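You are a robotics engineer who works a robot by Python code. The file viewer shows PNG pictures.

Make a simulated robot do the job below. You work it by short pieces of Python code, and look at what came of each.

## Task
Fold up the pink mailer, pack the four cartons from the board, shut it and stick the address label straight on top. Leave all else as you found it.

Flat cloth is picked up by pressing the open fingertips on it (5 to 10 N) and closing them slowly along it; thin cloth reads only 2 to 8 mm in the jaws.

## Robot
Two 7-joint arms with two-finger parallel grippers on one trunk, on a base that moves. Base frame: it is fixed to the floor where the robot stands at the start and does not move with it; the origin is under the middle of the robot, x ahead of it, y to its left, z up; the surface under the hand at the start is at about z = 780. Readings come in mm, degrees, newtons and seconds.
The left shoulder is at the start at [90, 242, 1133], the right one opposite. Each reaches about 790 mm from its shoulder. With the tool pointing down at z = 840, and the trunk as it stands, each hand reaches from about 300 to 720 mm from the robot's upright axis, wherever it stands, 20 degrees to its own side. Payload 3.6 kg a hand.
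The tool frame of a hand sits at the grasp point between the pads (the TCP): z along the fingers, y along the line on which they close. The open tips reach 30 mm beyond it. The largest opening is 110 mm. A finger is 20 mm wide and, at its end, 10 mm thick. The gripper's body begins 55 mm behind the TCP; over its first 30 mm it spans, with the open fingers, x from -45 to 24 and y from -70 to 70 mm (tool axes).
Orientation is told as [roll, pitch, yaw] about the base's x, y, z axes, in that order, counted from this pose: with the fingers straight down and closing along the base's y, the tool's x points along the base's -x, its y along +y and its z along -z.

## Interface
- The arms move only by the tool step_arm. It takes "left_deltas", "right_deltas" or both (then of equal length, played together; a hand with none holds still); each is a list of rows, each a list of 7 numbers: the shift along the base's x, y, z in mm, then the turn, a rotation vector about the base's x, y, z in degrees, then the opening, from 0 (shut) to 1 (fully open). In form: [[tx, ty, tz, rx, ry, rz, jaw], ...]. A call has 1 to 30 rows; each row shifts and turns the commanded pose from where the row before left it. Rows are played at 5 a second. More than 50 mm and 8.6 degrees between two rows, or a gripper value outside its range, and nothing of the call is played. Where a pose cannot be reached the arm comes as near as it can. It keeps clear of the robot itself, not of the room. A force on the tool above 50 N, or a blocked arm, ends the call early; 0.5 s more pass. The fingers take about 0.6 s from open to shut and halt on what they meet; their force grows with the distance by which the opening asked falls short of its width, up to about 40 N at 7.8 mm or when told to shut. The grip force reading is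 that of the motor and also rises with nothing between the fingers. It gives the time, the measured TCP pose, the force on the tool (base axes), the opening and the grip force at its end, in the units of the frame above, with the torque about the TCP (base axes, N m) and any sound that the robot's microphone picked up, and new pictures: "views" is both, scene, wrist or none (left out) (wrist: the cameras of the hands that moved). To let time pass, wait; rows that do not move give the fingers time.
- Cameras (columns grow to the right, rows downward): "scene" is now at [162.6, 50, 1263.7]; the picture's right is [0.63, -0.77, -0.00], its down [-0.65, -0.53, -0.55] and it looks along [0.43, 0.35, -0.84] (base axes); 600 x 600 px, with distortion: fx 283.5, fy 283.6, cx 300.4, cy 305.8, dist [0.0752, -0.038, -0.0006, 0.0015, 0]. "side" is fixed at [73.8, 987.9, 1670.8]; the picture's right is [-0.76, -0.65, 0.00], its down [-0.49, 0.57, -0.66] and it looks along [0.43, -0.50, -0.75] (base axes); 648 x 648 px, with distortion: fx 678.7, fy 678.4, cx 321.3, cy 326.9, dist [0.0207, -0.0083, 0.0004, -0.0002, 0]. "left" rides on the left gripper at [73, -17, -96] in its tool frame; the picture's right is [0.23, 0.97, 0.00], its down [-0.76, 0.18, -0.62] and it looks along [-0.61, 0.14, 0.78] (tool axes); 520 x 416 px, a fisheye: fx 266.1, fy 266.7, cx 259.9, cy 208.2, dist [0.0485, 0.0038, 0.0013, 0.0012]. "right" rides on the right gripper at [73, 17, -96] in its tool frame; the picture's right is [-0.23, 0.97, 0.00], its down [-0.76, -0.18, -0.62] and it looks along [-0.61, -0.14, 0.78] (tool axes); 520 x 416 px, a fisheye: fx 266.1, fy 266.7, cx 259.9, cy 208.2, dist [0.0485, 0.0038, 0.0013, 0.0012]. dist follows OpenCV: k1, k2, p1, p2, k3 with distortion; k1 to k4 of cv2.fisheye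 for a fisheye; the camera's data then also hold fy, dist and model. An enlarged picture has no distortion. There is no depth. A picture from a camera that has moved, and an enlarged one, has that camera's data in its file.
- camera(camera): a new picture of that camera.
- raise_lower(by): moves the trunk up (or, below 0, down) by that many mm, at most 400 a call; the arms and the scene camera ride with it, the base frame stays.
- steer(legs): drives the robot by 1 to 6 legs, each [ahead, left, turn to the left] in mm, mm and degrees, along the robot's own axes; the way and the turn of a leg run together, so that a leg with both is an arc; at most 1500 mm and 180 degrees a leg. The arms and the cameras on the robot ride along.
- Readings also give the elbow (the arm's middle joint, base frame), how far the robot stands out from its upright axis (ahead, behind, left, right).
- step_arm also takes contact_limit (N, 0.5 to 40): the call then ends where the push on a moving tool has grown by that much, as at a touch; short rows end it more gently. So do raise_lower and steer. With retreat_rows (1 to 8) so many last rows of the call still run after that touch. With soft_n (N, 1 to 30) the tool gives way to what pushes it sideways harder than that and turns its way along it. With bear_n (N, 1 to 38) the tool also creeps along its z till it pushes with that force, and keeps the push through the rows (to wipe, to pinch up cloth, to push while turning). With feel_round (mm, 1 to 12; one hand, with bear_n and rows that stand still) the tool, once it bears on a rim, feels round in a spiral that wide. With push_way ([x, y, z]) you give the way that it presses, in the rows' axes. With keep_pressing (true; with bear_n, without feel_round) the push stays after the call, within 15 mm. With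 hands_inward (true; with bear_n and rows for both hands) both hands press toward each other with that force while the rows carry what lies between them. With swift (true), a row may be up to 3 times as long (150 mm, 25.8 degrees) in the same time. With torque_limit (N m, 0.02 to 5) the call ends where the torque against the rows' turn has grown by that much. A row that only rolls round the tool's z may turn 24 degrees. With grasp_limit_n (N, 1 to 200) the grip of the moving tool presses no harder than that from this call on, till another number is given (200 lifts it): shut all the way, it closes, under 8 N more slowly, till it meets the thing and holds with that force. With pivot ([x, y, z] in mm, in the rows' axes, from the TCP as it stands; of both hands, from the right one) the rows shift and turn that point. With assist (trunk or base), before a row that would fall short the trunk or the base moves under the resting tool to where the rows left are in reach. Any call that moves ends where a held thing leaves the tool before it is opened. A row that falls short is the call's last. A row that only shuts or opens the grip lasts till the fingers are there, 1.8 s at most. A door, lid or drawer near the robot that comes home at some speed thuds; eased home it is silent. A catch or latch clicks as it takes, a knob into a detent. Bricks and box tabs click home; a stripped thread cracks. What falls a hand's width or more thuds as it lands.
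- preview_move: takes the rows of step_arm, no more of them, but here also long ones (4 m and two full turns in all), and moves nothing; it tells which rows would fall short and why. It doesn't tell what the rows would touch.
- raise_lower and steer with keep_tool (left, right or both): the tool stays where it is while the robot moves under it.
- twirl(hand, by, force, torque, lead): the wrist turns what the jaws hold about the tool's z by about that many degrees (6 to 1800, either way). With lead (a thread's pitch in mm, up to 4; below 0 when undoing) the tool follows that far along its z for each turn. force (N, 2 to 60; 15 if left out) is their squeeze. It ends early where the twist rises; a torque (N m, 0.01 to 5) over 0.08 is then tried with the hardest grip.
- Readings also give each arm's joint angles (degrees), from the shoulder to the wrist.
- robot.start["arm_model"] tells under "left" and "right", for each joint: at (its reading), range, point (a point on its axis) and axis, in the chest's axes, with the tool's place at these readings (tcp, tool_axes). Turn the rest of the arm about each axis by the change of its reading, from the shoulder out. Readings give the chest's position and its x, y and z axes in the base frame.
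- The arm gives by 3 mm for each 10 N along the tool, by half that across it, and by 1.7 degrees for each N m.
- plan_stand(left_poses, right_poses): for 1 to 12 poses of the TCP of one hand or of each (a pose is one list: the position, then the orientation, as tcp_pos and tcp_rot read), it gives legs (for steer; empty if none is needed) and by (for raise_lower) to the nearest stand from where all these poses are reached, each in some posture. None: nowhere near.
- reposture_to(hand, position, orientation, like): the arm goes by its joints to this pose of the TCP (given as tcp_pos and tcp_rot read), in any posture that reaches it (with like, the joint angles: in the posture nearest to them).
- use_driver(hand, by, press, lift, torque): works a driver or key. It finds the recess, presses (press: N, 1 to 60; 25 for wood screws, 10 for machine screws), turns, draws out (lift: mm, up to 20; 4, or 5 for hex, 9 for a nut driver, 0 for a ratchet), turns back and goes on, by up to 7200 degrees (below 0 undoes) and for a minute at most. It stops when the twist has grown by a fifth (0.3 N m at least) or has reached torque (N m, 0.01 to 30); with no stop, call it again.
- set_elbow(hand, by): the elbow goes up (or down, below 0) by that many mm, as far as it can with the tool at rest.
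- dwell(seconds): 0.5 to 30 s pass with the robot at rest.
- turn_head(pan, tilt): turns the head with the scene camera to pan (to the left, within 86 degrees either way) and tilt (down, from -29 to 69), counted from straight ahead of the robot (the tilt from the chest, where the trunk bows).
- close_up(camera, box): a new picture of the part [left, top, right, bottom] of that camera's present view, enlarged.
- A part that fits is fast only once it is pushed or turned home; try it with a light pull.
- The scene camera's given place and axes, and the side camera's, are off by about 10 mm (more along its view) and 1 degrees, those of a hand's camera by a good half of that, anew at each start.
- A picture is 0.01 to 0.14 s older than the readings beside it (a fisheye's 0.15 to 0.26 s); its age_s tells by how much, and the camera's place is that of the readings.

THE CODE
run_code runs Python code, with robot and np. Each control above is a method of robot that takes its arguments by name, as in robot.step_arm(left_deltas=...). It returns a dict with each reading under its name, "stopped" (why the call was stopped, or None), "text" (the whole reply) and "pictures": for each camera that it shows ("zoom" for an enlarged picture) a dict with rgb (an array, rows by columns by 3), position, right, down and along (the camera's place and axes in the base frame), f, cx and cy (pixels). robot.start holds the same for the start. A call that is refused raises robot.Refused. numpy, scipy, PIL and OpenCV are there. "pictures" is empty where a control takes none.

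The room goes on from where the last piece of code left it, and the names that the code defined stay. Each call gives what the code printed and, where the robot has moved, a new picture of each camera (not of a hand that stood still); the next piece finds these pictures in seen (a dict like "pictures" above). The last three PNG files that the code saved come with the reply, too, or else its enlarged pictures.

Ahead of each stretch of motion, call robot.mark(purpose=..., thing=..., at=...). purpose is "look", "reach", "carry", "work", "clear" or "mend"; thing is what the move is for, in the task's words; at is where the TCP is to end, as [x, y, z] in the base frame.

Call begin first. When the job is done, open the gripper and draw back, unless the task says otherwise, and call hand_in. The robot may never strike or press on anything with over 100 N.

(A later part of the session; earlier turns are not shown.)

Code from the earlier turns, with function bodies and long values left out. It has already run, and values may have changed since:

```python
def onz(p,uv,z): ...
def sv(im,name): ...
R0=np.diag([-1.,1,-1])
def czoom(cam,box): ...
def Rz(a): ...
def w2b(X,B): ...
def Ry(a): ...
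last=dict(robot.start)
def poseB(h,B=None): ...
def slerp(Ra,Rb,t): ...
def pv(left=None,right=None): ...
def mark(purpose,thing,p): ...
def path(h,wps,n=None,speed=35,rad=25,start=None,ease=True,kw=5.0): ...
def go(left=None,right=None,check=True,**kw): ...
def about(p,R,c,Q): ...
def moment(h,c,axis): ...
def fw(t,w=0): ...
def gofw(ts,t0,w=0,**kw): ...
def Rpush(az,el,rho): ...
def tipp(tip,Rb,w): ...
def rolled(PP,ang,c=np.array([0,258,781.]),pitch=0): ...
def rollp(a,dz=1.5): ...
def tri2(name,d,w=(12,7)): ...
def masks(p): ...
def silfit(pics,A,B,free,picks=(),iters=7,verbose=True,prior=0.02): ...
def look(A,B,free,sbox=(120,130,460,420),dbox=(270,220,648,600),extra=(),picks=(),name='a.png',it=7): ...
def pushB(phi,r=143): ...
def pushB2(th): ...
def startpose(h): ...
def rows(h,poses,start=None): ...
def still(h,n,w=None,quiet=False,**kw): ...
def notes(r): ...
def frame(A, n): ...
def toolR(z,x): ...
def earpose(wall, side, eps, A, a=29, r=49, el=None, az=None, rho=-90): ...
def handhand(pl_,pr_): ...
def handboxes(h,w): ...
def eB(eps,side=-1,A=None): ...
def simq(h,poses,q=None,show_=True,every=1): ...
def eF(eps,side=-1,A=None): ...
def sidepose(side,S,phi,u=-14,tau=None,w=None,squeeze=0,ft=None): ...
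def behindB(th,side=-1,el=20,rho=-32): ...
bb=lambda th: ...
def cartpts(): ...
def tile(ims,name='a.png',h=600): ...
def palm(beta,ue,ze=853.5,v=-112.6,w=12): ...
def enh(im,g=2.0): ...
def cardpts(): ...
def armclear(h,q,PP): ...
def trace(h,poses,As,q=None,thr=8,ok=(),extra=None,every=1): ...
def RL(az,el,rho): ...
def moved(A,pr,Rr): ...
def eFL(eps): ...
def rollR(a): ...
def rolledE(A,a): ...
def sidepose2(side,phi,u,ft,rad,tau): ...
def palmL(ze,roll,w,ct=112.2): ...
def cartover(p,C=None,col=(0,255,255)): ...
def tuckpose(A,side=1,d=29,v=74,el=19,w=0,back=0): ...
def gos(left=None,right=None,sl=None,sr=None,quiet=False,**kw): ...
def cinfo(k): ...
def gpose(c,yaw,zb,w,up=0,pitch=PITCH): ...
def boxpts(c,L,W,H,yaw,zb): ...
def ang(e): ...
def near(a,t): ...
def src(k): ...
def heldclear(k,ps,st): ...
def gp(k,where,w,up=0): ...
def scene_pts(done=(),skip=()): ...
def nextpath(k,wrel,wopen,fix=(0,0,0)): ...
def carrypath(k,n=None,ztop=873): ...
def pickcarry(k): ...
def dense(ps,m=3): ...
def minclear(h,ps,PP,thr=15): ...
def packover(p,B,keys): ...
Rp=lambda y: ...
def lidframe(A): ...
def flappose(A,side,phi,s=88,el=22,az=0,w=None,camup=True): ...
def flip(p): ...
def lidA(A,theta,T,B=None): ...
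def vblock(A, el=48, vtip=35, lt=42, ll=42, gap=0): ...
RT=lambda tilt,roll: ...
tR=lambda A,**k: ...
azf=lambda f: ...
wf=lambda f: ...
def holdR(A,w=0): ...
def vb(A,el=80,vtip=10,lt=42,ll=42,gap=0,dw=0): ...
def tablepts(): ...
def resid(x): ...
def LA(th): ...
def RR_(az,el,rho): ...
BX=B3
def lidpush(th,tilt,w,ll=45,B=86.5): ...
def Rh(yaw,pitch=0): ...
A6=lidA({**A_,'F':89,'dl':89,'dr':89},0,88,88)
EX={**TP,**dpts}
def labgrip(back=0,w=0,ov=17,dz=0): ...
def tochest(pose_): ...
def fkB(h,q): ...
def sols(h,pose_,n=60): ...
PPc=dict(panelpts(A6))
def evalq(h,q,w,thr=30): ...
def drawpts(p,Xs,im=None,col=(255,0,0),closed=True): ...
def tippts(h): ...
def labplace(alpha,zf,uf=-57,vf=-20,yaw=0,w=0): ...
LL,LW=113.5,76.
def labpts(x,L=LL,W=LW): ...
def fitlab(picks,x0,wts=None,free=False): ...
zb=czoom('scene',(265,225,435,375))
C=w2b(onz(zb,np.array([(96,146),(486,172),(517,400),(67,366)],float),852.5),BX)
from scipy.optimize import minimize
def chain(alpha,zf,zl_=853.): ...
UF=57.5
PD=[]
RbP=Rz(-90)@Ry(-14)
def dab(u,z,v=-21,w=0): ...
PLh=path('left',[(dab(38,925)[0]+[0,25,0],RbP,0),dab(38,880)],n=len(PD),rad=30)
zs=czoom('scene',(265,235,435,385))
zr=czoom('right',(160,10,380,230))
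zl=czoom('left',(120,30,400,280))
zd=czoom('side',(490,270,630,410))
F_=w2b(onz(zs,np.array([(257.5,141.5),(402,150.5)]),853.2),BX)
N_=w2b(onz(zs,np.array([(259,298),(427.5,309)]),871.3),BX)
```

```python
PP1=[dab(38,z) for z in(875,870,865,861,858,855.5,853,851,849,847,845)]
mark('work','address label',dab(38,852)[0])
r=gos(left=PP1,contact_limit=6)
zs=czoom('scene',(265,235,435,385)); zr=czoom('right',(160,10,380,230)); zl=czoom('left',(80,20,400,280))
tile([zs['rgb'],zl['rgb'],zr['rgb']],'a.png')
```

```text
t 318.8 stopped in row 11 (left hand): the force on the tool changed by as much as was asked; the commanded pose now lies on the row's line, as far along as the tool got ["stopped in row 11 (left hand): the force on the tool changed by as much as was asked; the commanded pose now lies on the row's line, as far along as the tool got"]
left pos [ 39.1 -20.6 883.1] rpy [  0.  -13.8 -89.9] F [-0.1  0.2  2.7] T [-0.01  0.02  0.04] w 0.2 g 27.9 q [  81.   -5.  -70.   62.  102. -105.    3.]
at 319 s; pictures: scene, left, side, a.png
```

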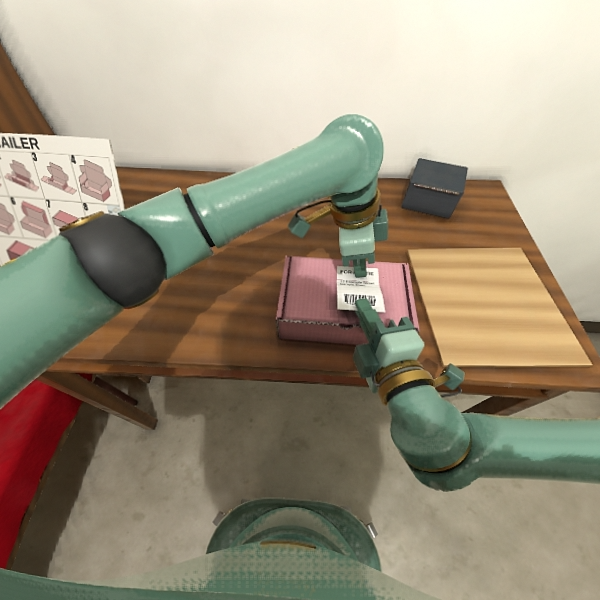

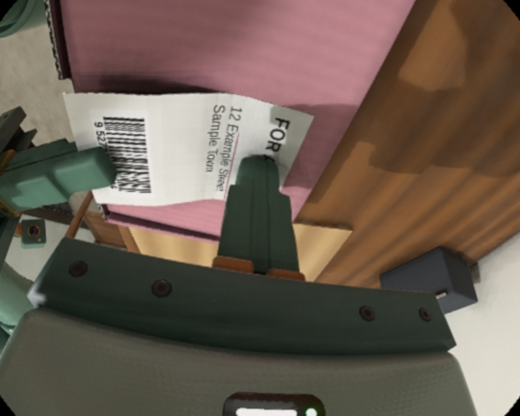

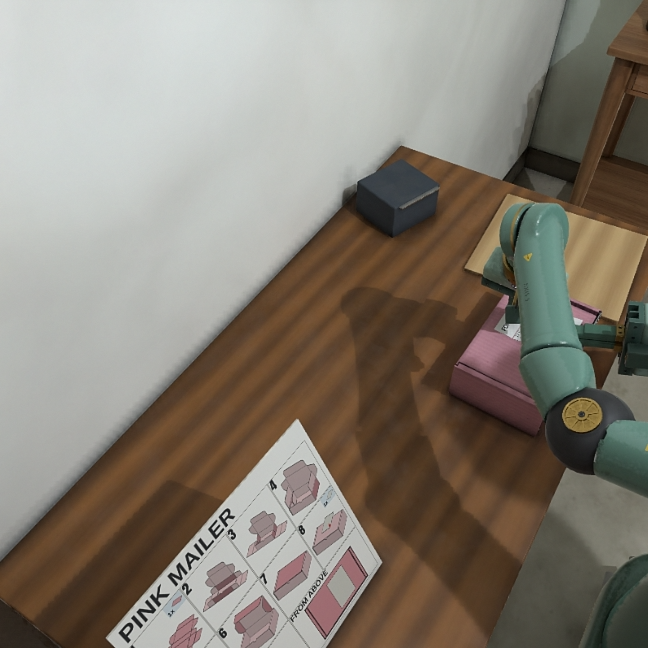

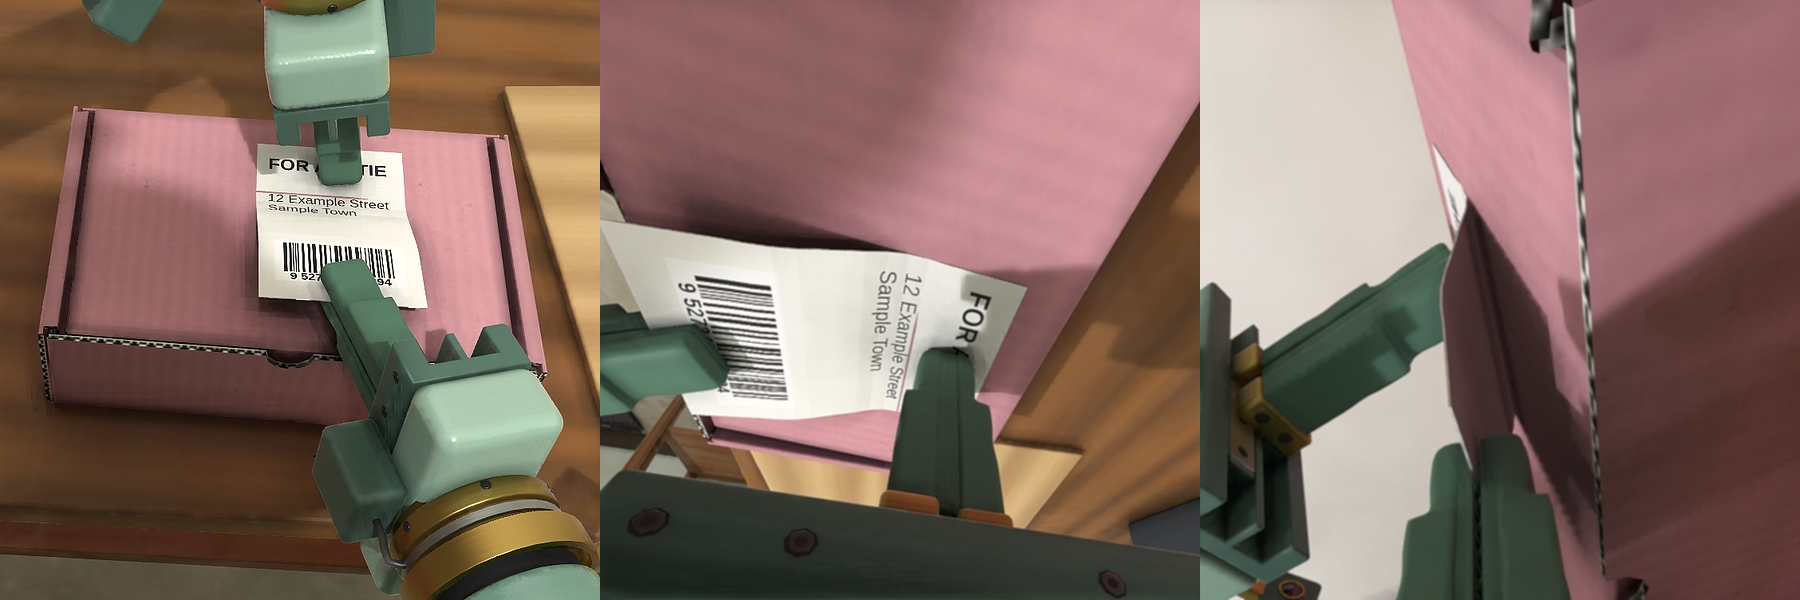

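```python
pR,RR1=PD[-1][0],PD[-1][1];zt=(RR1@R0)[:,2]
PRo=[(pR,RR1,7),(pR,RR1,7),(pR-4*zt,RR1,7),(pR-12*zt,RR1,7),(pR-22*zt,RR1,7),(pR-33*zt,RR1,7)]
ER=(np.array([-95,-190,925.]),Rz(8)@RR1,60)
tail=path('right',[(pR-45*zt+[0,-8,4],RR1,7),ER],n=7,start=PRo[-1],rad=15)
tail=[(p,R,7 if i<2 else w) for i,(p,R,w) in enumerate(tail)]
tail=[(p,R,[7,7,18,30,42,52,60][i]) for i,(p,R,w) in enumerate(tail)]
PRo+=tail
q=trace('right',PRo,[A6]*len(PRo),extra=EX,thr=6)
pl0,Rl0=poseB('left')
PLs=[(pl0+[0,0,-2.0],Rl0,0)]
pv(right=PRo)
```

```text
0 [-65. -29. 874.] [ 50  45 -93 132 -19 -87  29] [('F', 'fin+', 5.8), ('L', 'tip+', 4.0), ('L', 'fin+', 2.5), ('T', 'fin+', 3.2)] {} tb 
1 [-65. -29. 874.] [ 50  45 -92 132 -19 -87  29] [('F', 'fin+', 5.8), ('L', 'tip+', 4.0), ('L', 'fin+', 2.5), ('T', 'fin+', 3.2)] {} tb 
2 [-69. -30. 874.] [ 49  45 -92 132 -19 -87  29] [('F', 'fin+', 5.8), ('L', 'tip+', 4.7), ('L', 'fin+', 3.2), ('T', 'fin+', 3.2)] {} tb 
3 [-76. -33. 876.] [ 48  46 -92 134 -20 -88  29] [('F', 'fin+', 5.8), ('L', 'fin+', 6.0)] {} tb 
4 [-86. -36. 877.] [ 47  46 -92 135 -21 -88  28] [] {} tb 
5 [-96. -39. 879.] [ 45  47 -93 137 -22 -89  28] [] {} tb 
6 [-105.  -50.  885.] [ 45  50 -93 140 -23 -89  28] [] {} tb 
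7 [-105.  -72.  891.] [ 46  56 -94 142 -25 -85  30] [] {} tb 
8 [-103.  -98.  899.] [ 48  64 -94 143 -28 -77  32] [] {} tb 
9 [-101. -126.  907.] [ 51  72 -96 144 -33 -69  35] [] {} tb 
10 [ -98. -152.  914.] [ 55  79 -97 144 -38 -61  39] [] {} tb 
11 [ -96. -175.  921.] [ 55  85 -96 143 -44 -54  43] [] {} tb 
12 [ -95. -190.  925.] [ 56  89 -95 142 -49 -49  47] [] {} tb 
preview 13 every row is in reach
at 319 s; pictures: scene, side
```

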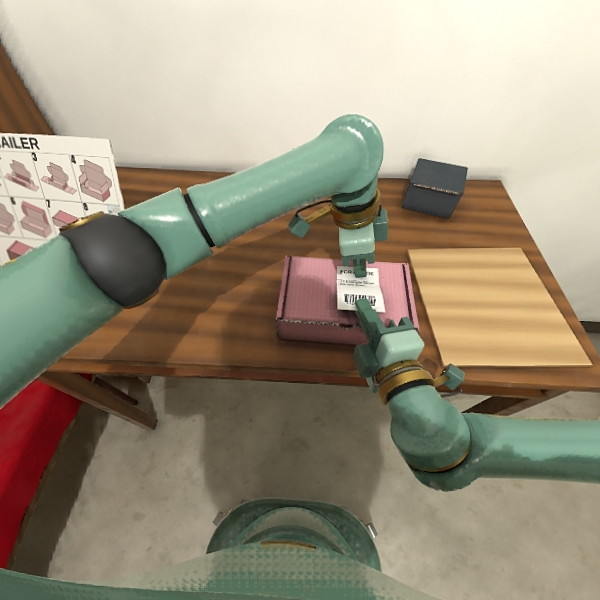

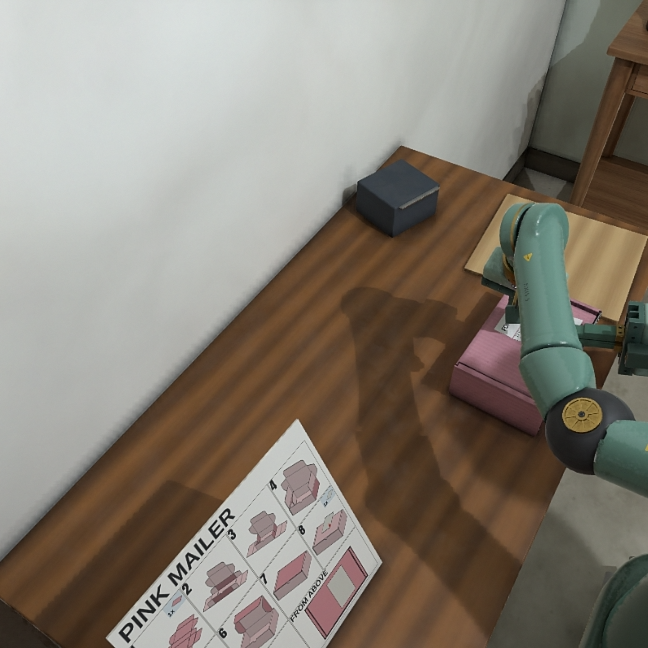

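```python
PRo=PRo[:6]
ER=(np.array([-30,-200,935.]),Rz(3)@RR1,80)
tail=path('right',[(pR-42*zt+[0,-12,6],RR1,7),(np.array([-85,-120,915.]),RR1,7),ER],n=7,start=PRo[-1],rad=25)
tail=[(p,R,[7,7,22,40,56,70,80][i]) for i,(p,R,w) in enumerate(tail)]
PRo+=tail
q=trace('right',PRo,[A6]*len(PRo),extra=EX,thr=10)
assert all(d>2 for d in minclear('right',PRo,PPc,thr=10).values())
mark('clear','address label',ER[0])
r=gos(left=PLs,right=PRo,sl=(pl0,Rl0))
zs=czoom('scene',(265,235,435,385)); zl=czoom('left',(40,20,380,280))
tile([zs['rgb'],zl['rgb']],'a.png')
```

```text
0 [-65. -29. 874.] [ 50  45 -93 132 -19 -87  29] [('F', 'fin+', 5.8), ('L', 'tip+', 4.0), ('L', 'fin+', 2.5), ('T', 'tip+', 8.2), ('T', 'fin+', 3.2)] {} tb 
1 [-65. -29. 874.] [ 50  45 -92 132 -19 -87  29] [('F', 'fin+', 5.8), ('L', 'tip+', 4.0), ('L', 'fin+', 2.5), ('T', 'tip+', 8.2), ('T', 'fin+', 3.2)] {} tb 
2 [-69. -30. 874.] [ 49  45 -92 132 -19 -87  29] [('F', 'fin+', 5.8), ('L', 'tip+', 4.7), ('L', 'fin+', 3.2), ('T', 'tip+', 8.2), ('T', 'fin+', 3.2)] {} tb 
3 [-76. -33. 876.] [ 48  46 -92 134 -20 -88  29] [('F', 'fin+', 5.8), ('L', 'tip+', 6.0), ('L', 'fin+', 6.0), ('T', 'tip+', 8.2), ('T', 'fin+', 6.3)] {} tb 
4 [-86. -36. 877.] [ 47  46 -92 135 -21 -88  28] [('F', 'fin+', 9.3), ('L', 'tip+', 7.5), ('T', 'tip+', 8.2)] {} tb 
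5 [-96. -39. 879.] [ 45  47 -93 137 -22 -89  28] [('L', 'tip+', 9.6), ('T', 'tip+', 9.4)] {} tb 
6 [-103.  -55.  887.] [ 45  51 -93 140 -23 -89  29] [] {} tb 
7 [-97. -79. 898.] [ 47  57 -92 142 -23 -85  30] [] {} tb 
8 [ -88. -108.  910.] [ 49  64 -91 144 -24 -79  31] [] {} tb 
9 [ -74. -137.  919.] [ 52  71 -90 143 -25 -70  33] [] {} tb 
10 [ -56. -163.  926.] [ 55  77 -89 141 -27 -61  35] [] {} tb 
11 [ -41. -185.  931.] [ 57  81 -87 138 -30 -53  37] [] {} tb 
12 [ -30. -200.  935.] [ 58  83 -86 136 -33 -47  38] [] {} tb 
t 322.5 None []
left pos [ 37.4 -20.  882.8] rpy [  0.  -13.8 -89.9] F [-1.6 -0.2  6.1] T [ 0.02  0.04 -0.02] w 0.2 g 28.0 q [  81.   -5.  -70.   62.  101. -105.    4.]
right pos [ -29.7 -197.1  935.3] rpy [-80.5  -3.1 109.5] F [ 0.6 -0.1 -0.2] T [ 0.02  0.01 -0.02] w 79.7 g 0.0 q [ 61.  82. -89. 136. -32. -48.  39.]
at 323 s; pictures: scene, right, side, a.png
```

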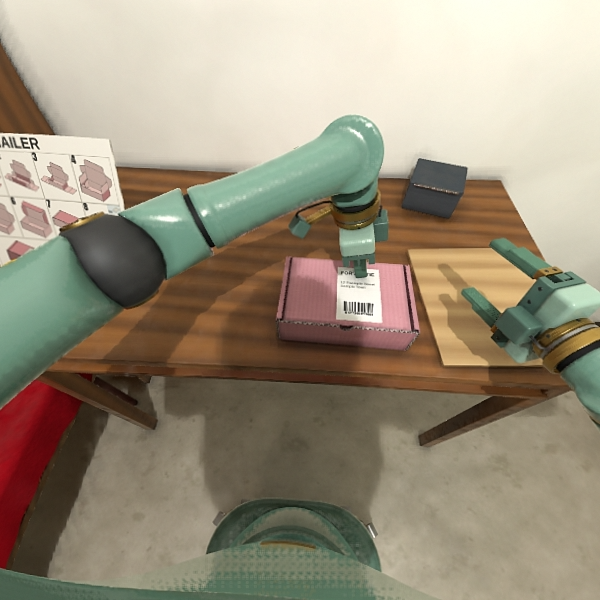

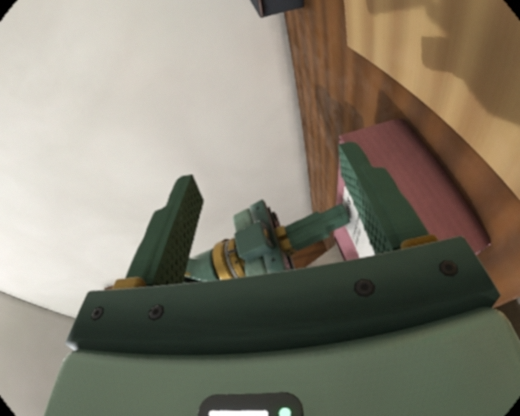

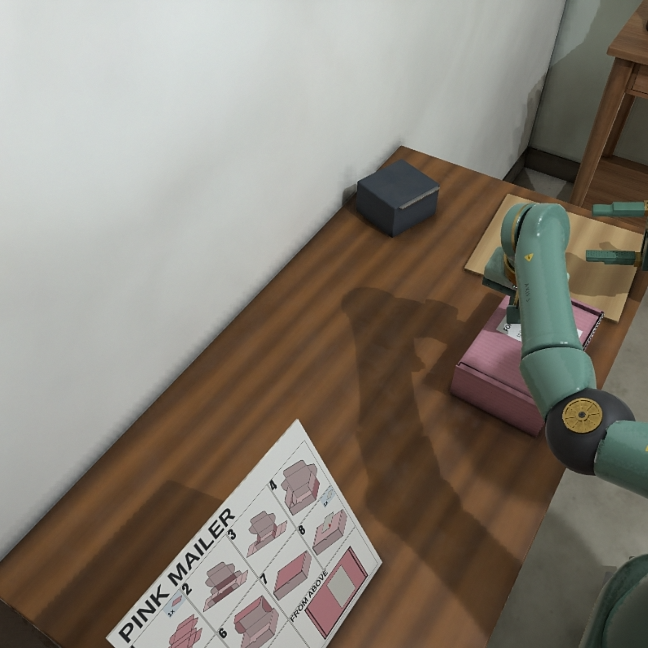

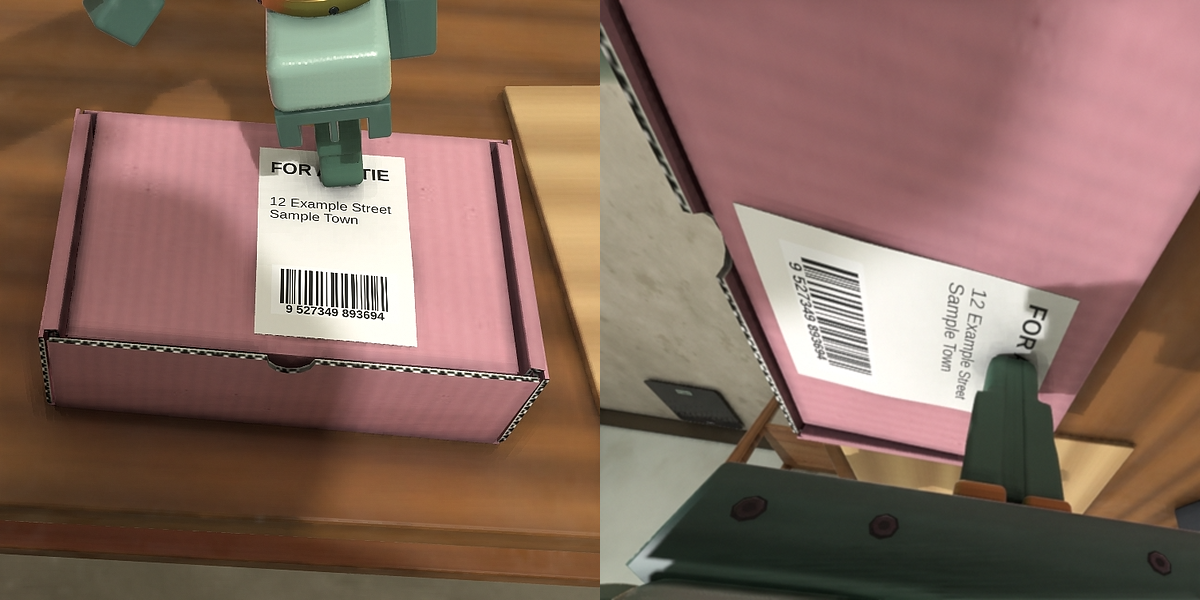

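```python
def meas(p,lid,lab,zl_=852.,zb_=852.5):
    C=w2b(onz(p,np.array(lid,float),zl_),BX);Lb=w2b(onz(p,np.array(lab,float),zb_),BX)
    def yaws(C): return np.degrees([np.arctan2(C[1,0]-C[0,0],C[0,1]-C[1,1]),np.arctan2(C[2,0]-C[3,0],C[3,1]-C[2,1]),np.arctan2(C[0,1]-C[3,1],C[0,0]-C[3,0]),np.arctan2(C[1,1]-C[2,1],C[1,0]-C[2,0])]).round(2)
    print('lid',C.mean(0).round(1),yaws(C),yaws(C).mean().round(2));print('label',Lb.mean(0).round(1),yaws(Lb),yaws(Lb).mean().round(2));print(Lb.round(1))
    return C,Lb
C,Lb=meas(zs,[(97,113),(491,143),(519,371),(69,336)],[(260,147.5),(405,158),(417,347),(254.5,333.5)])
z2=czoom('scene',(325,255,405,335));sv(z2['rgb'],'a.png')
```

```text
lid [ -2.   -1.9 852. ] [-1.38 -0.72 -0.03 -1.91] -1.01
label [ -6.1 -22.4 852.5] [-1.   -1.13 -1.17 -1.72] -1.25
[[ 52.1  14.  852.5]
 [ 50.8 -61.7 852.5]
 [-64.4 -58.3 852.5]
 [-62.9  16.4 852.5]]
at 323 s; pictures: a.png
```

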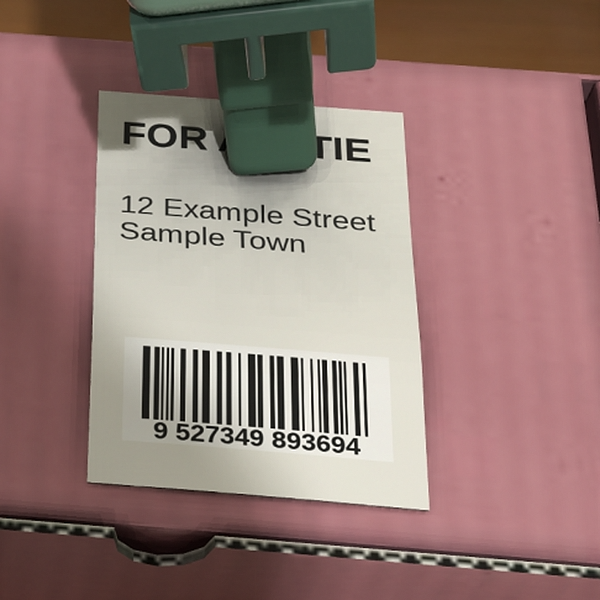

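```python
def pressat(u,v,lim=9):
    p,R=poseB('left');T=dab(u,857,v=v)
    hop=[(p+[0,0,4],RbP,0),(p+[0,0,10]+0.12*(T[0]-p)*[1,1,0],RbP,0),(p+[0,0,12]+0.5*(T[0]-p)*[1,1,0],RbP,0),(T[0]+[0,0,4]-0.1*(T[0]-p)*[1,1,0],RbP,0),T]
    mark('work','address label',dab(u,850,v=v)[0])
    r=gos(left=hop,sl=(p,R))
    r=gos(left=[dab(u,z,v=v) for z in(854,851,849,847,845,843,841,839)],sl=T,contact_limit=lim)
    return r
r=pressat(-6,-22)
zs=czoom('scene',(265,235,435,385)); zl=czoom('left',(80,20,420,280)); zr=czoom('right',(300,110,440,270))
tile([zs['rgb'],zl['rgb'],zr['rgb']],'a.png')
```

```text
t 323.9 None []
left pos [ -5.5 -23.  886. ] rpy [  0.1 -14.2 -90.3] F [ 0.2 -0.5  0. ] T [-0.01 -0.01 -0.01] w 0.2 g 28.6 q [  80.   -1.  -72.   76.  103. -106.   14.]
t 325.4 stopped in row 5 (left hand): the force on the tool changed by as much as was asked; the commanded pose now lies on the row's line, as far along as the tool got ["stopped in row 5 (left hand): the force on the tool changed by as much as was asked; the commanded pose now lies on the row's line, as far along as the tool got"]
left pos [ -4.6 -23.7 881.8] rpy [  0.  -14.2 -90.3] F [0.8 1.1 1.2] T [ 0.04  0.   -0.02] w 0.2 g 28.6 q [  79.   -1.  -72.   76.  102. -106.   13.]
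at 325 s; pictures: scene, left, side, a.png
```

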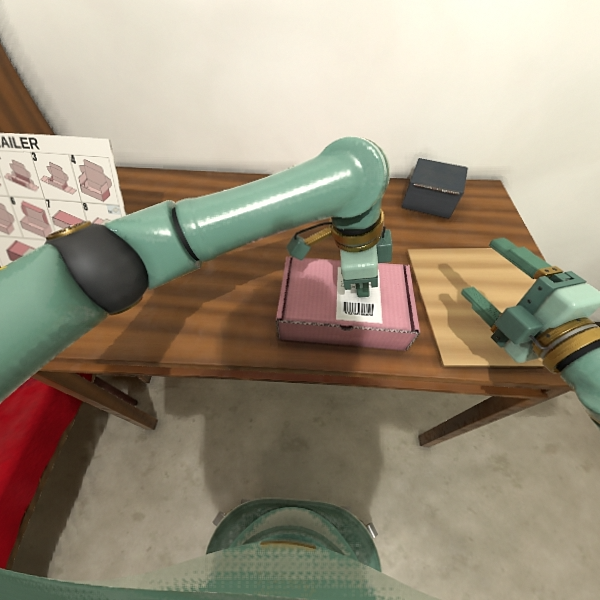

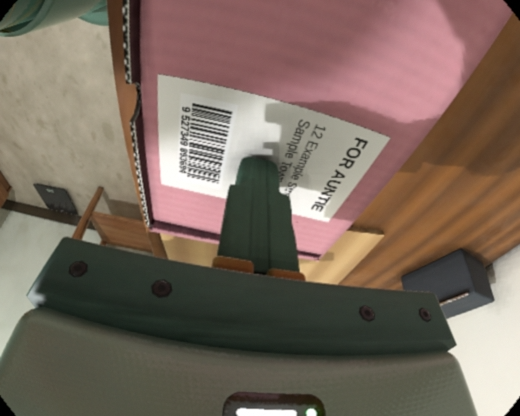

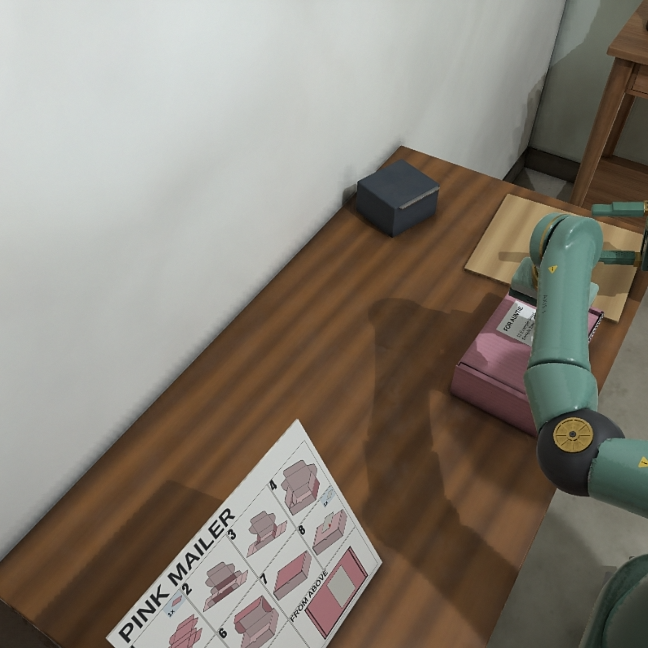

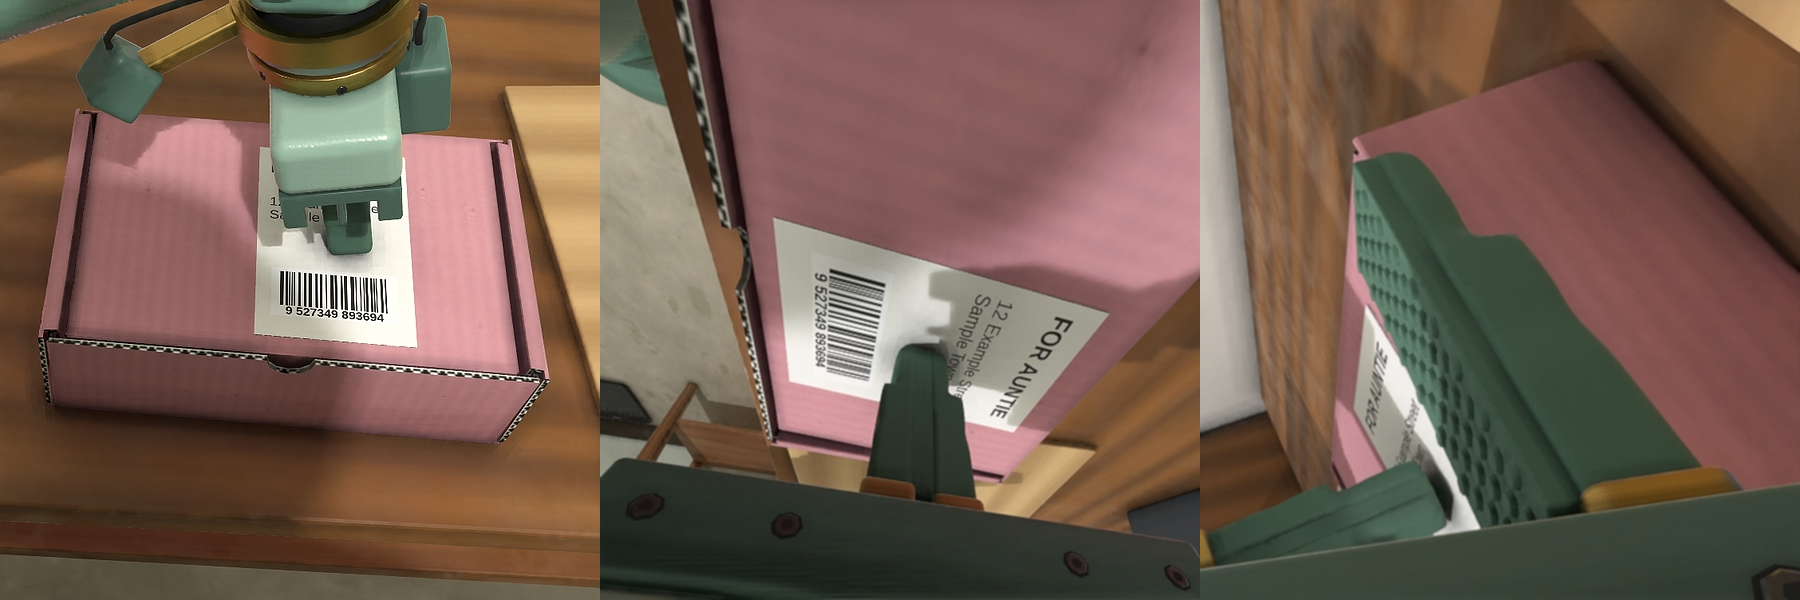

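```python
mark('work','address label',dab(-6,850,v=-22)[0])
r=still('left',5,bear_n=9)
print(r['text'][-600:] if r['stopped'] else '', last.get('left_mean force'))
p,R=poseB('left');T=dab(-44,852.5,v=-21)
hop=[(p+[0,0,4],RbP,0),(p+[0,0,10]+0.12*(T[0]-p)*[1,1,0],RbP,0),(p+[0,0,11]+0.5*(T[0]-p)*[1,1,0],RbP,0),(T[0]+[0,0,5]-0.1*(T[0]-p)*[1,1,0],RbP,0),T]
mark('work','address label',dab(-44,849,v=-21)[0])
r=gos(left=hop,sl=(p,R))
r=still('left',7,bear_n=9);print(last.get('left_mean force'))
zs=czoom('scene',(265,235,435,385)); zl=czoom('left',(130,20,470,280))
tile([zs['rgb'],zl['rgb']],'a.png')
```

```text
t 326.7 None []
left pos [ -4.7 -23.7 881.7] rpy [  0.2 -14.2 -90.3] F [1.8 1.5 9. ] T [ 0.06 -0.08  0.01] w 0.2 g 28.7 q [  79.   -1.  -72.   76.  102. -106.   13.]
 [1.53, 0.75, 7.56]
t 328.1 None []
left pos [-43.8 -20.  879.7] rpy [  0.1 -14.2 -90.3] F [ 0.9 -0.2  2.9] T [ 0.   -0.07  0.03] w 0.2 g 29.0 q [  78.    2.  -75.   87.  102. -106.   21.]
t 329.6 None []
left pos [-43.9 -20.  879.6] rpy [  0.2 -14.2 -90.3] F [1.4 1.1 8.5] T [ 0.02 -0.08  0.01] w 0.2 g 28.1 q [  78.    2.  -75.   87.  102. -106.   21.]
[1.71, 0.61, 8.12]
at 330 s; pictures: scene, left, side, a.png
```

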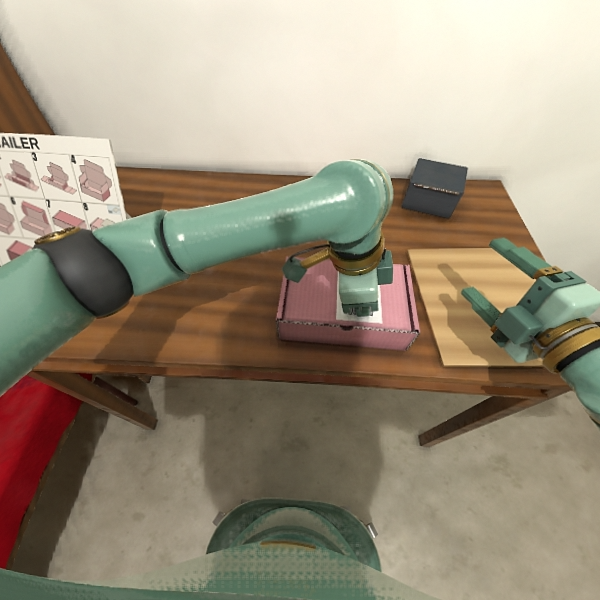

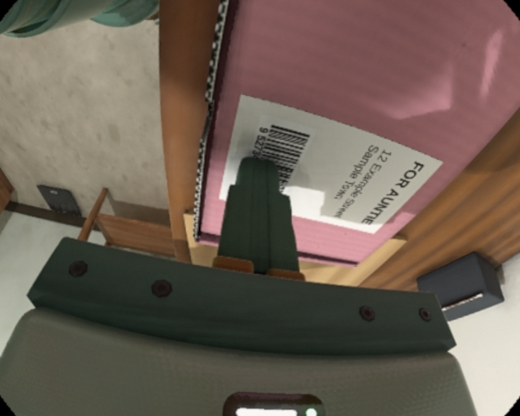

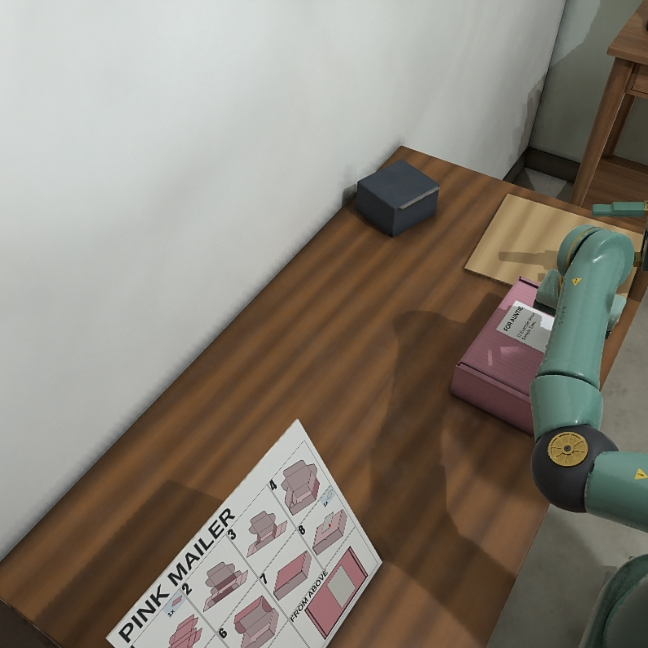

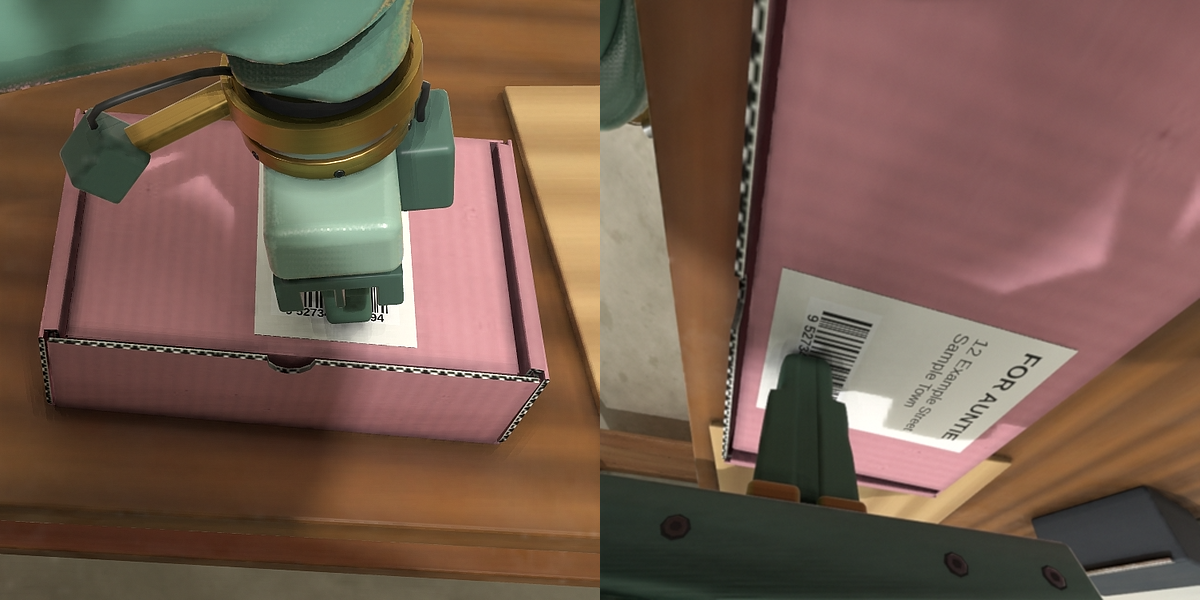

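```python
a=czoom('left',(225,80,345,170)); b=czoom('left',(330,110,450,240)); c=czoom('side',(490,290,560,360))
sv(a['rgb'],'a.png');sv(b['rgb'],'b.png');sv(c['rgb'],'c.png')
```

```text
at 330 s; pictures: a.png, b.png, c.png
```

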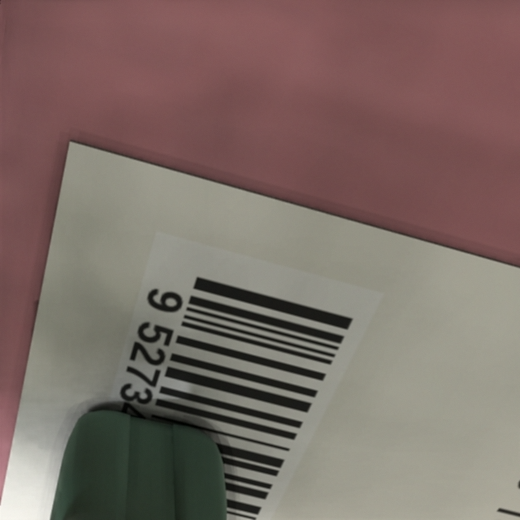

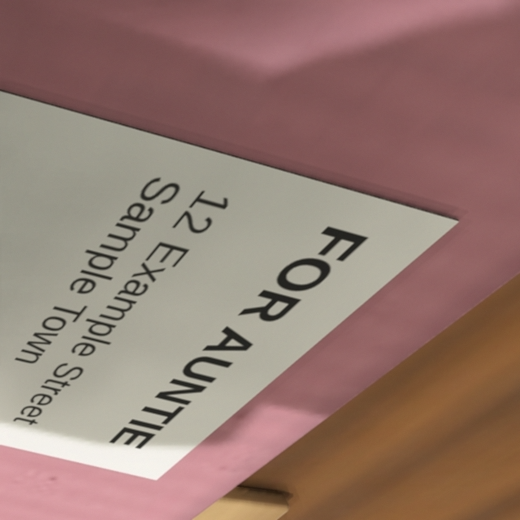

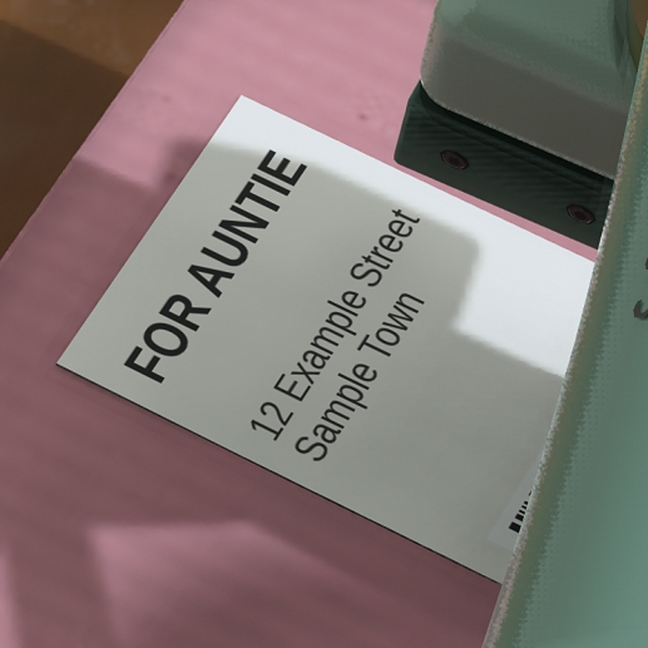

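```python
p,R=poseB('left')
for yaw in(-1,-181):
    RbE=Rz(yaw)
    T=(np.array([38,-23.2,884.5]),RbE,42)
    P1=path('left',[(p+[2,0,16],slerp(R,RbE,0.05),0),(np.array([30,-23,900.]),slerp(R,RbE,0.93),42),T],start=(p,R,0),n=12,rad=8)
    print(yaw,len(P1));q=trace('left',P1+[(np.array([-6,-22.4,881]),RbE,42),(np.array([-50,-21.6,879]),RbE,42)],[A6]*(len(P1)+2),extra=EX,thr=6,every=2,ok=('L',))
    print(min(handhand(a,poseB('right')+(80,)) for a in P1))
```

```text
-1 14
0 [-39. -20. 894.] [  81    2  -75   86  104 -107   26] [] {} tb 
2 [-32. -20. 896.] [  83    2  -78   85  105 -106   37] [] {} tb 
4 [-19. -21. 897.] [  85    0  -80   81  106 -105   49] [] {} tb 
6 [ -5. -22. 898.] [  88   -2  -82   75  108 -105   63] [] {} tb 
8 [  9. -22. 899.] [  91   -5  -84   68  110 -106   75] [] {} tb 
10 [ 22. -23. 900.] [  92   -8  -86   61  113 -107   86] [] {} tb 
12 [ 33. -23. 895.] [  93  -11  -87   53  114 -107   93] [] {} tb 
14 [ -6. -22. 881.] [  92   -8  -89   66  115 -107  106] [] {} tb 
(95.6, 'rail', 'tip-')
-181 14
0 [-39. -20. 894.] [  80    2  -75   86  105 -107   18] [] {} tb 
2 [-32. -20. 896.] [  81    0  -75   82  107 -109    6] [] {} tb 
4 [-19. -21. 897.] [  82   -2  -74   76  109 -112  -10] [] {} tb 
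6 [ -5. -22. 898.] [  83   -5  -74   69  110 -115  -28] [] {} tb 
8 [  9. -22. 899.] [  85   -8  -73   63  110 -118  -46] [] {} tb 
10 [ 22. -23. 900.] [  86  -11  -74   57  109 -118  -63] [] {} tb 
12 [ 33. -23. 895.] [  86  -13  -74   52  107 -117  -77] [] {} tb 
14 [ -6. -22. 881.] [  84   -8  -78   66  109 -118  -71] [] {} tb 
(94.6, 'rail', 'tip-')
at 330 s; pictures: none, as the robot has not moved
```

```python
RbE=Rz(-1)
T=(np.array([38,-23.2,883.5]),RbE,42)
P1=path('left',[(p+[2,0,16],slerp(R,RbE,0.05),0),(np.array([30,-23,900.]),slerp(R,RbE,0.93),42),T],start=(p,R,0),n=12,rad=8)
P1=[(a,b,[0,0,8,16,24,32,38,42][min(i,7)]) for i,(a,b,c) in enumerate(P1)]
mark('work','address label',[38,-23.2,882])
r=gos(left=P1,sl=(p,R))
r=still('left',7,bear_n=12);print(last.get('left_mean force'))
zs=czoom('scene',(265,235,435,385)); zl=czoom('left',(100,0,420,280))
tile([zs['rgb'],zl['rgb']],'a.png')
```

```text
t 332.8 None []
left pos [ 36.9 -24.2 881.9] rpy [-0.1  0.3 -0.5] F [-2.4  0.3  6. ] T [0.05 0.   0.04] w 41.6 g 0.1 q [  91.  -14.  -86.   48.  113. -108.   94.]
t 334.4 None []
left pos [ 37.  -24.2 881.8] rpy [-0.2  0.2 -0.5] F [-2.9  0.3 10.3] T [0.1  0.01 0.01] w 41.6 g 0.1 q [  91.  -14.  -86.   48.  112. -107.   94.]
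[-3.29, 0.96, 10.73]
at 334 s; pictures: scene, left, side, a.png
```

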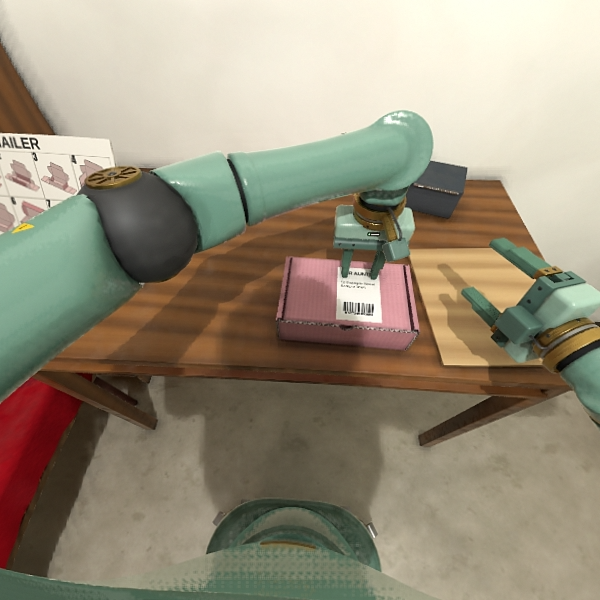

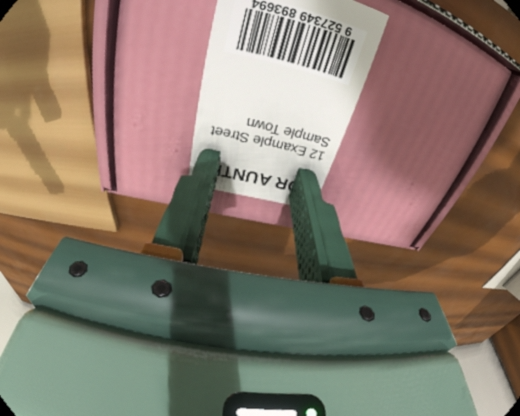

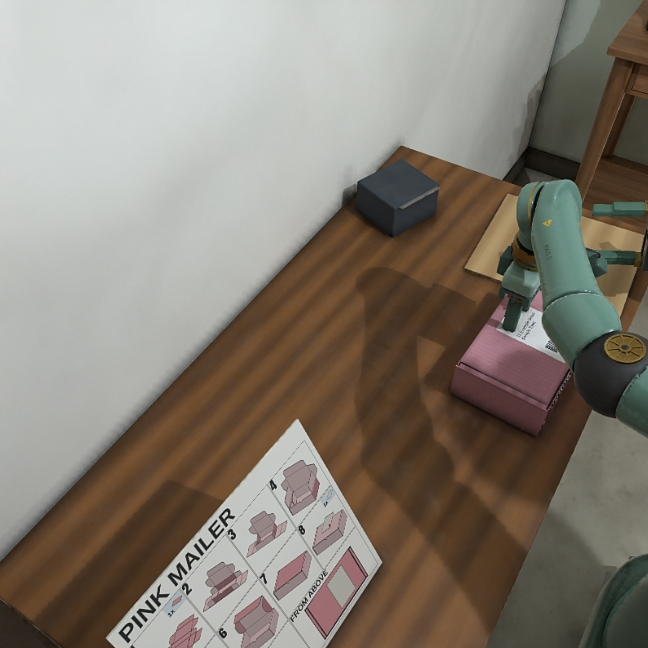

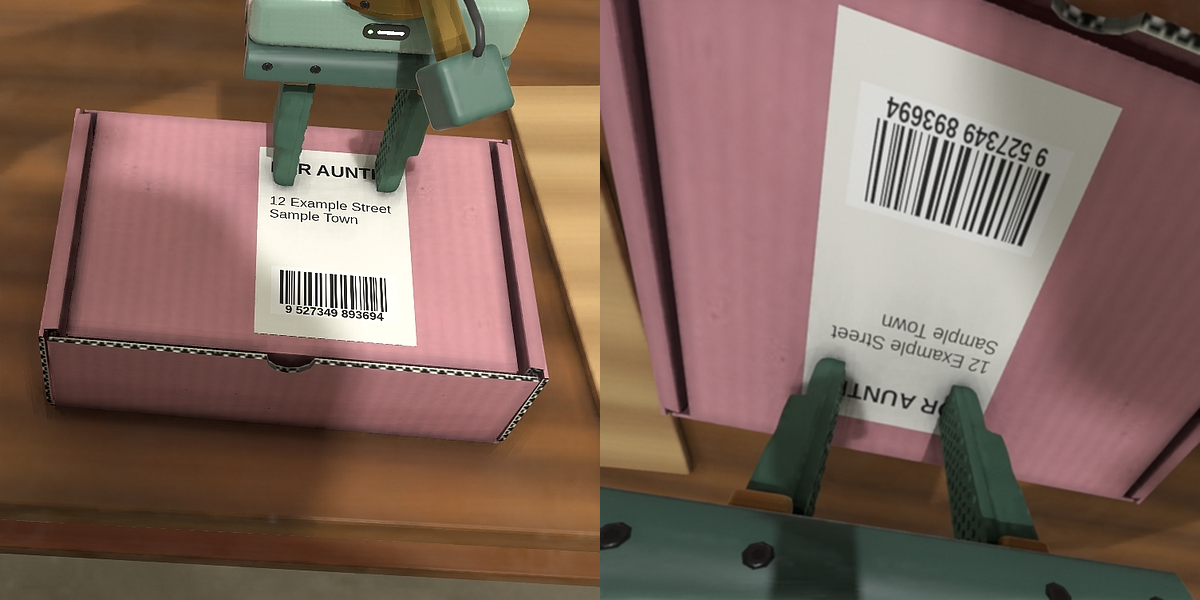

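```python
for u,v,z in((-6,-22.4,883.5),(-49,-21.6,881.0)):
    p,R=poseB('left');T0=np.array([u,v,z])
    hop=[(p+[0,0,4],RbE,42),(p+[0,0,10]+0.12*(T0-p)*[1,1,0],RbE,42),(p+[0,0,11]+0.5*(T0-p)*[1,1,0],RbE,42),(T0+[0,0,5]-0.1*(T0-p)*[1,1,0],RbE,42),(T0,RbE,42)]
    mark('work','address label',T0-[0,0,2])
    r=gos(left=hop,sl=(p,R))
    r=still('left',7,bear_n=12);print(last.get('left_mean force'))
    if r['stopped']: break
p,R=poseB('left')
EL=(np.array([-70,215,985.]),Rz(-25),90)
PO=path('left',[(p+[0,0,35],RbE,42),(p+[-5,70,85],slerp(RbE,EL[1],0.3),42),EL],start=(p,R,42),n=11,rad=30)
PO=[(a,b,[42,42,48,55,62,69,76,83,90][min(i,8)]) for i,(a,b,c) in enumerate(PO)]
q=trace('left',PO,[A6]*len(PO),extra=EX,thr=15,every=2)
```

```text
t 335.8 None []
left pos [ -4.3 -21.5 879.5] rpy [-0.1 -0.4 -1.1] F [ 2.4 -0.9  4.7] T [ 0.   -0.15 -0.02] w 41.5 g 0.1 q [  91.   -8.  -88.   66.  113. -108.  106.]
t 337.4 None []
left pos [ -4.4 -21.5 879.4] rpy [-0.1 -0.5 -1.1] F [ 1.5  2.4 13.2] T [ 0.08 -0.17 -0.05] w 41.5 g 0.0 q [  91.   -8.  -88.   66.  113. -108.  106.]
[1.43, 1.52, 11.27]
t 338.8 None []
left pos [-48.1 -22.5 879.9] rpy [-0.1  0.4 -1.1] F [ 1.4 -0.5  3.6] T [ 0.09 -0.07 -0.08] w 41.5 g 0.1 q [  91.   -5.  -90.   78.  115. -107.  115.]
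t 340.3 None []
left pos [-48.3 -22.4 879.7] rpy [-0.1  0.1 -1.2] F [ 1.3  0.1 13.2] T [ 0.1  -0.13 -0.03] w 41.5 g 0.0 q [  91.   -5.  -90.   78.  114. -107.  115.]
[1.44, 1.58, 10.97]
0 [-48. -22. 896.] [  93   -5  -90   78  117 -108  116] [('L', 'tip+', 14.8), ('L', 'tip-', 14.8)] {} tb 
2 [-50.   4. 934.] [  98    0  -89   85  123 -111  116] [] {} tb 
4 [-54.  58. 964.] [ 102   10  -88   96  128 -113  113] [] {} tb 
6 [-61. 121. 974.] [ 103   22  -87  106  130 -114  105] [] {} tb 
8 [-66. 177. 980.] [ 103   32  -86  113  132 -115   97] [] {} tb 
10 [-70. 215. 985.] [ 104   39  -86  116  133 -116   90] [] {} tb
at 340 s; pictures: scene, left, side
```

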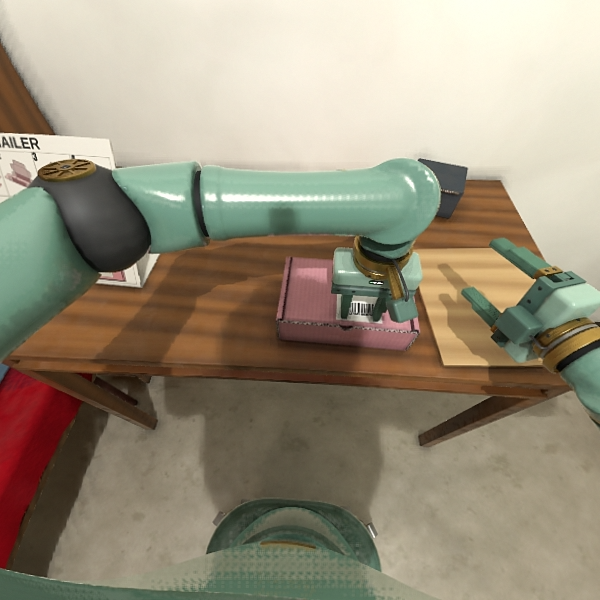

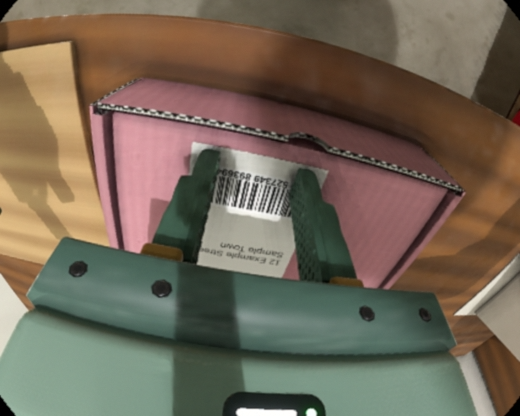

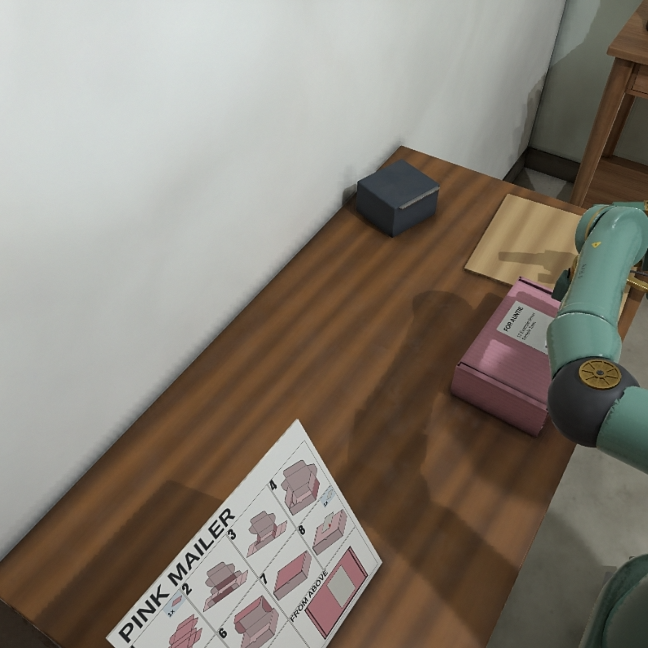

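```python
mark('clear','pink mailer',EL[0])
r=gos(left=PO,sl=(p,R))
zs=czoom('scene',(265,235,435,375)); zd=czoom('side',(440,265,615,440))
sv(zs['rgb'],'a.png');sv(zd['rgb'],'b.png')
```

```text
t 342.9 None []
left pos [-73.3 215.4 981.2] rpy [ -0.2   0.2 -25. ] F [-0.1  0.2 -1.1] T [ 0.03  0.04 -0.03] w 89.9 g 0.1 q [ 100.   39.  -81.  117.  134. -121.   94.]
at 343 s; pictures: scene, left, side, a.png, b.png
```

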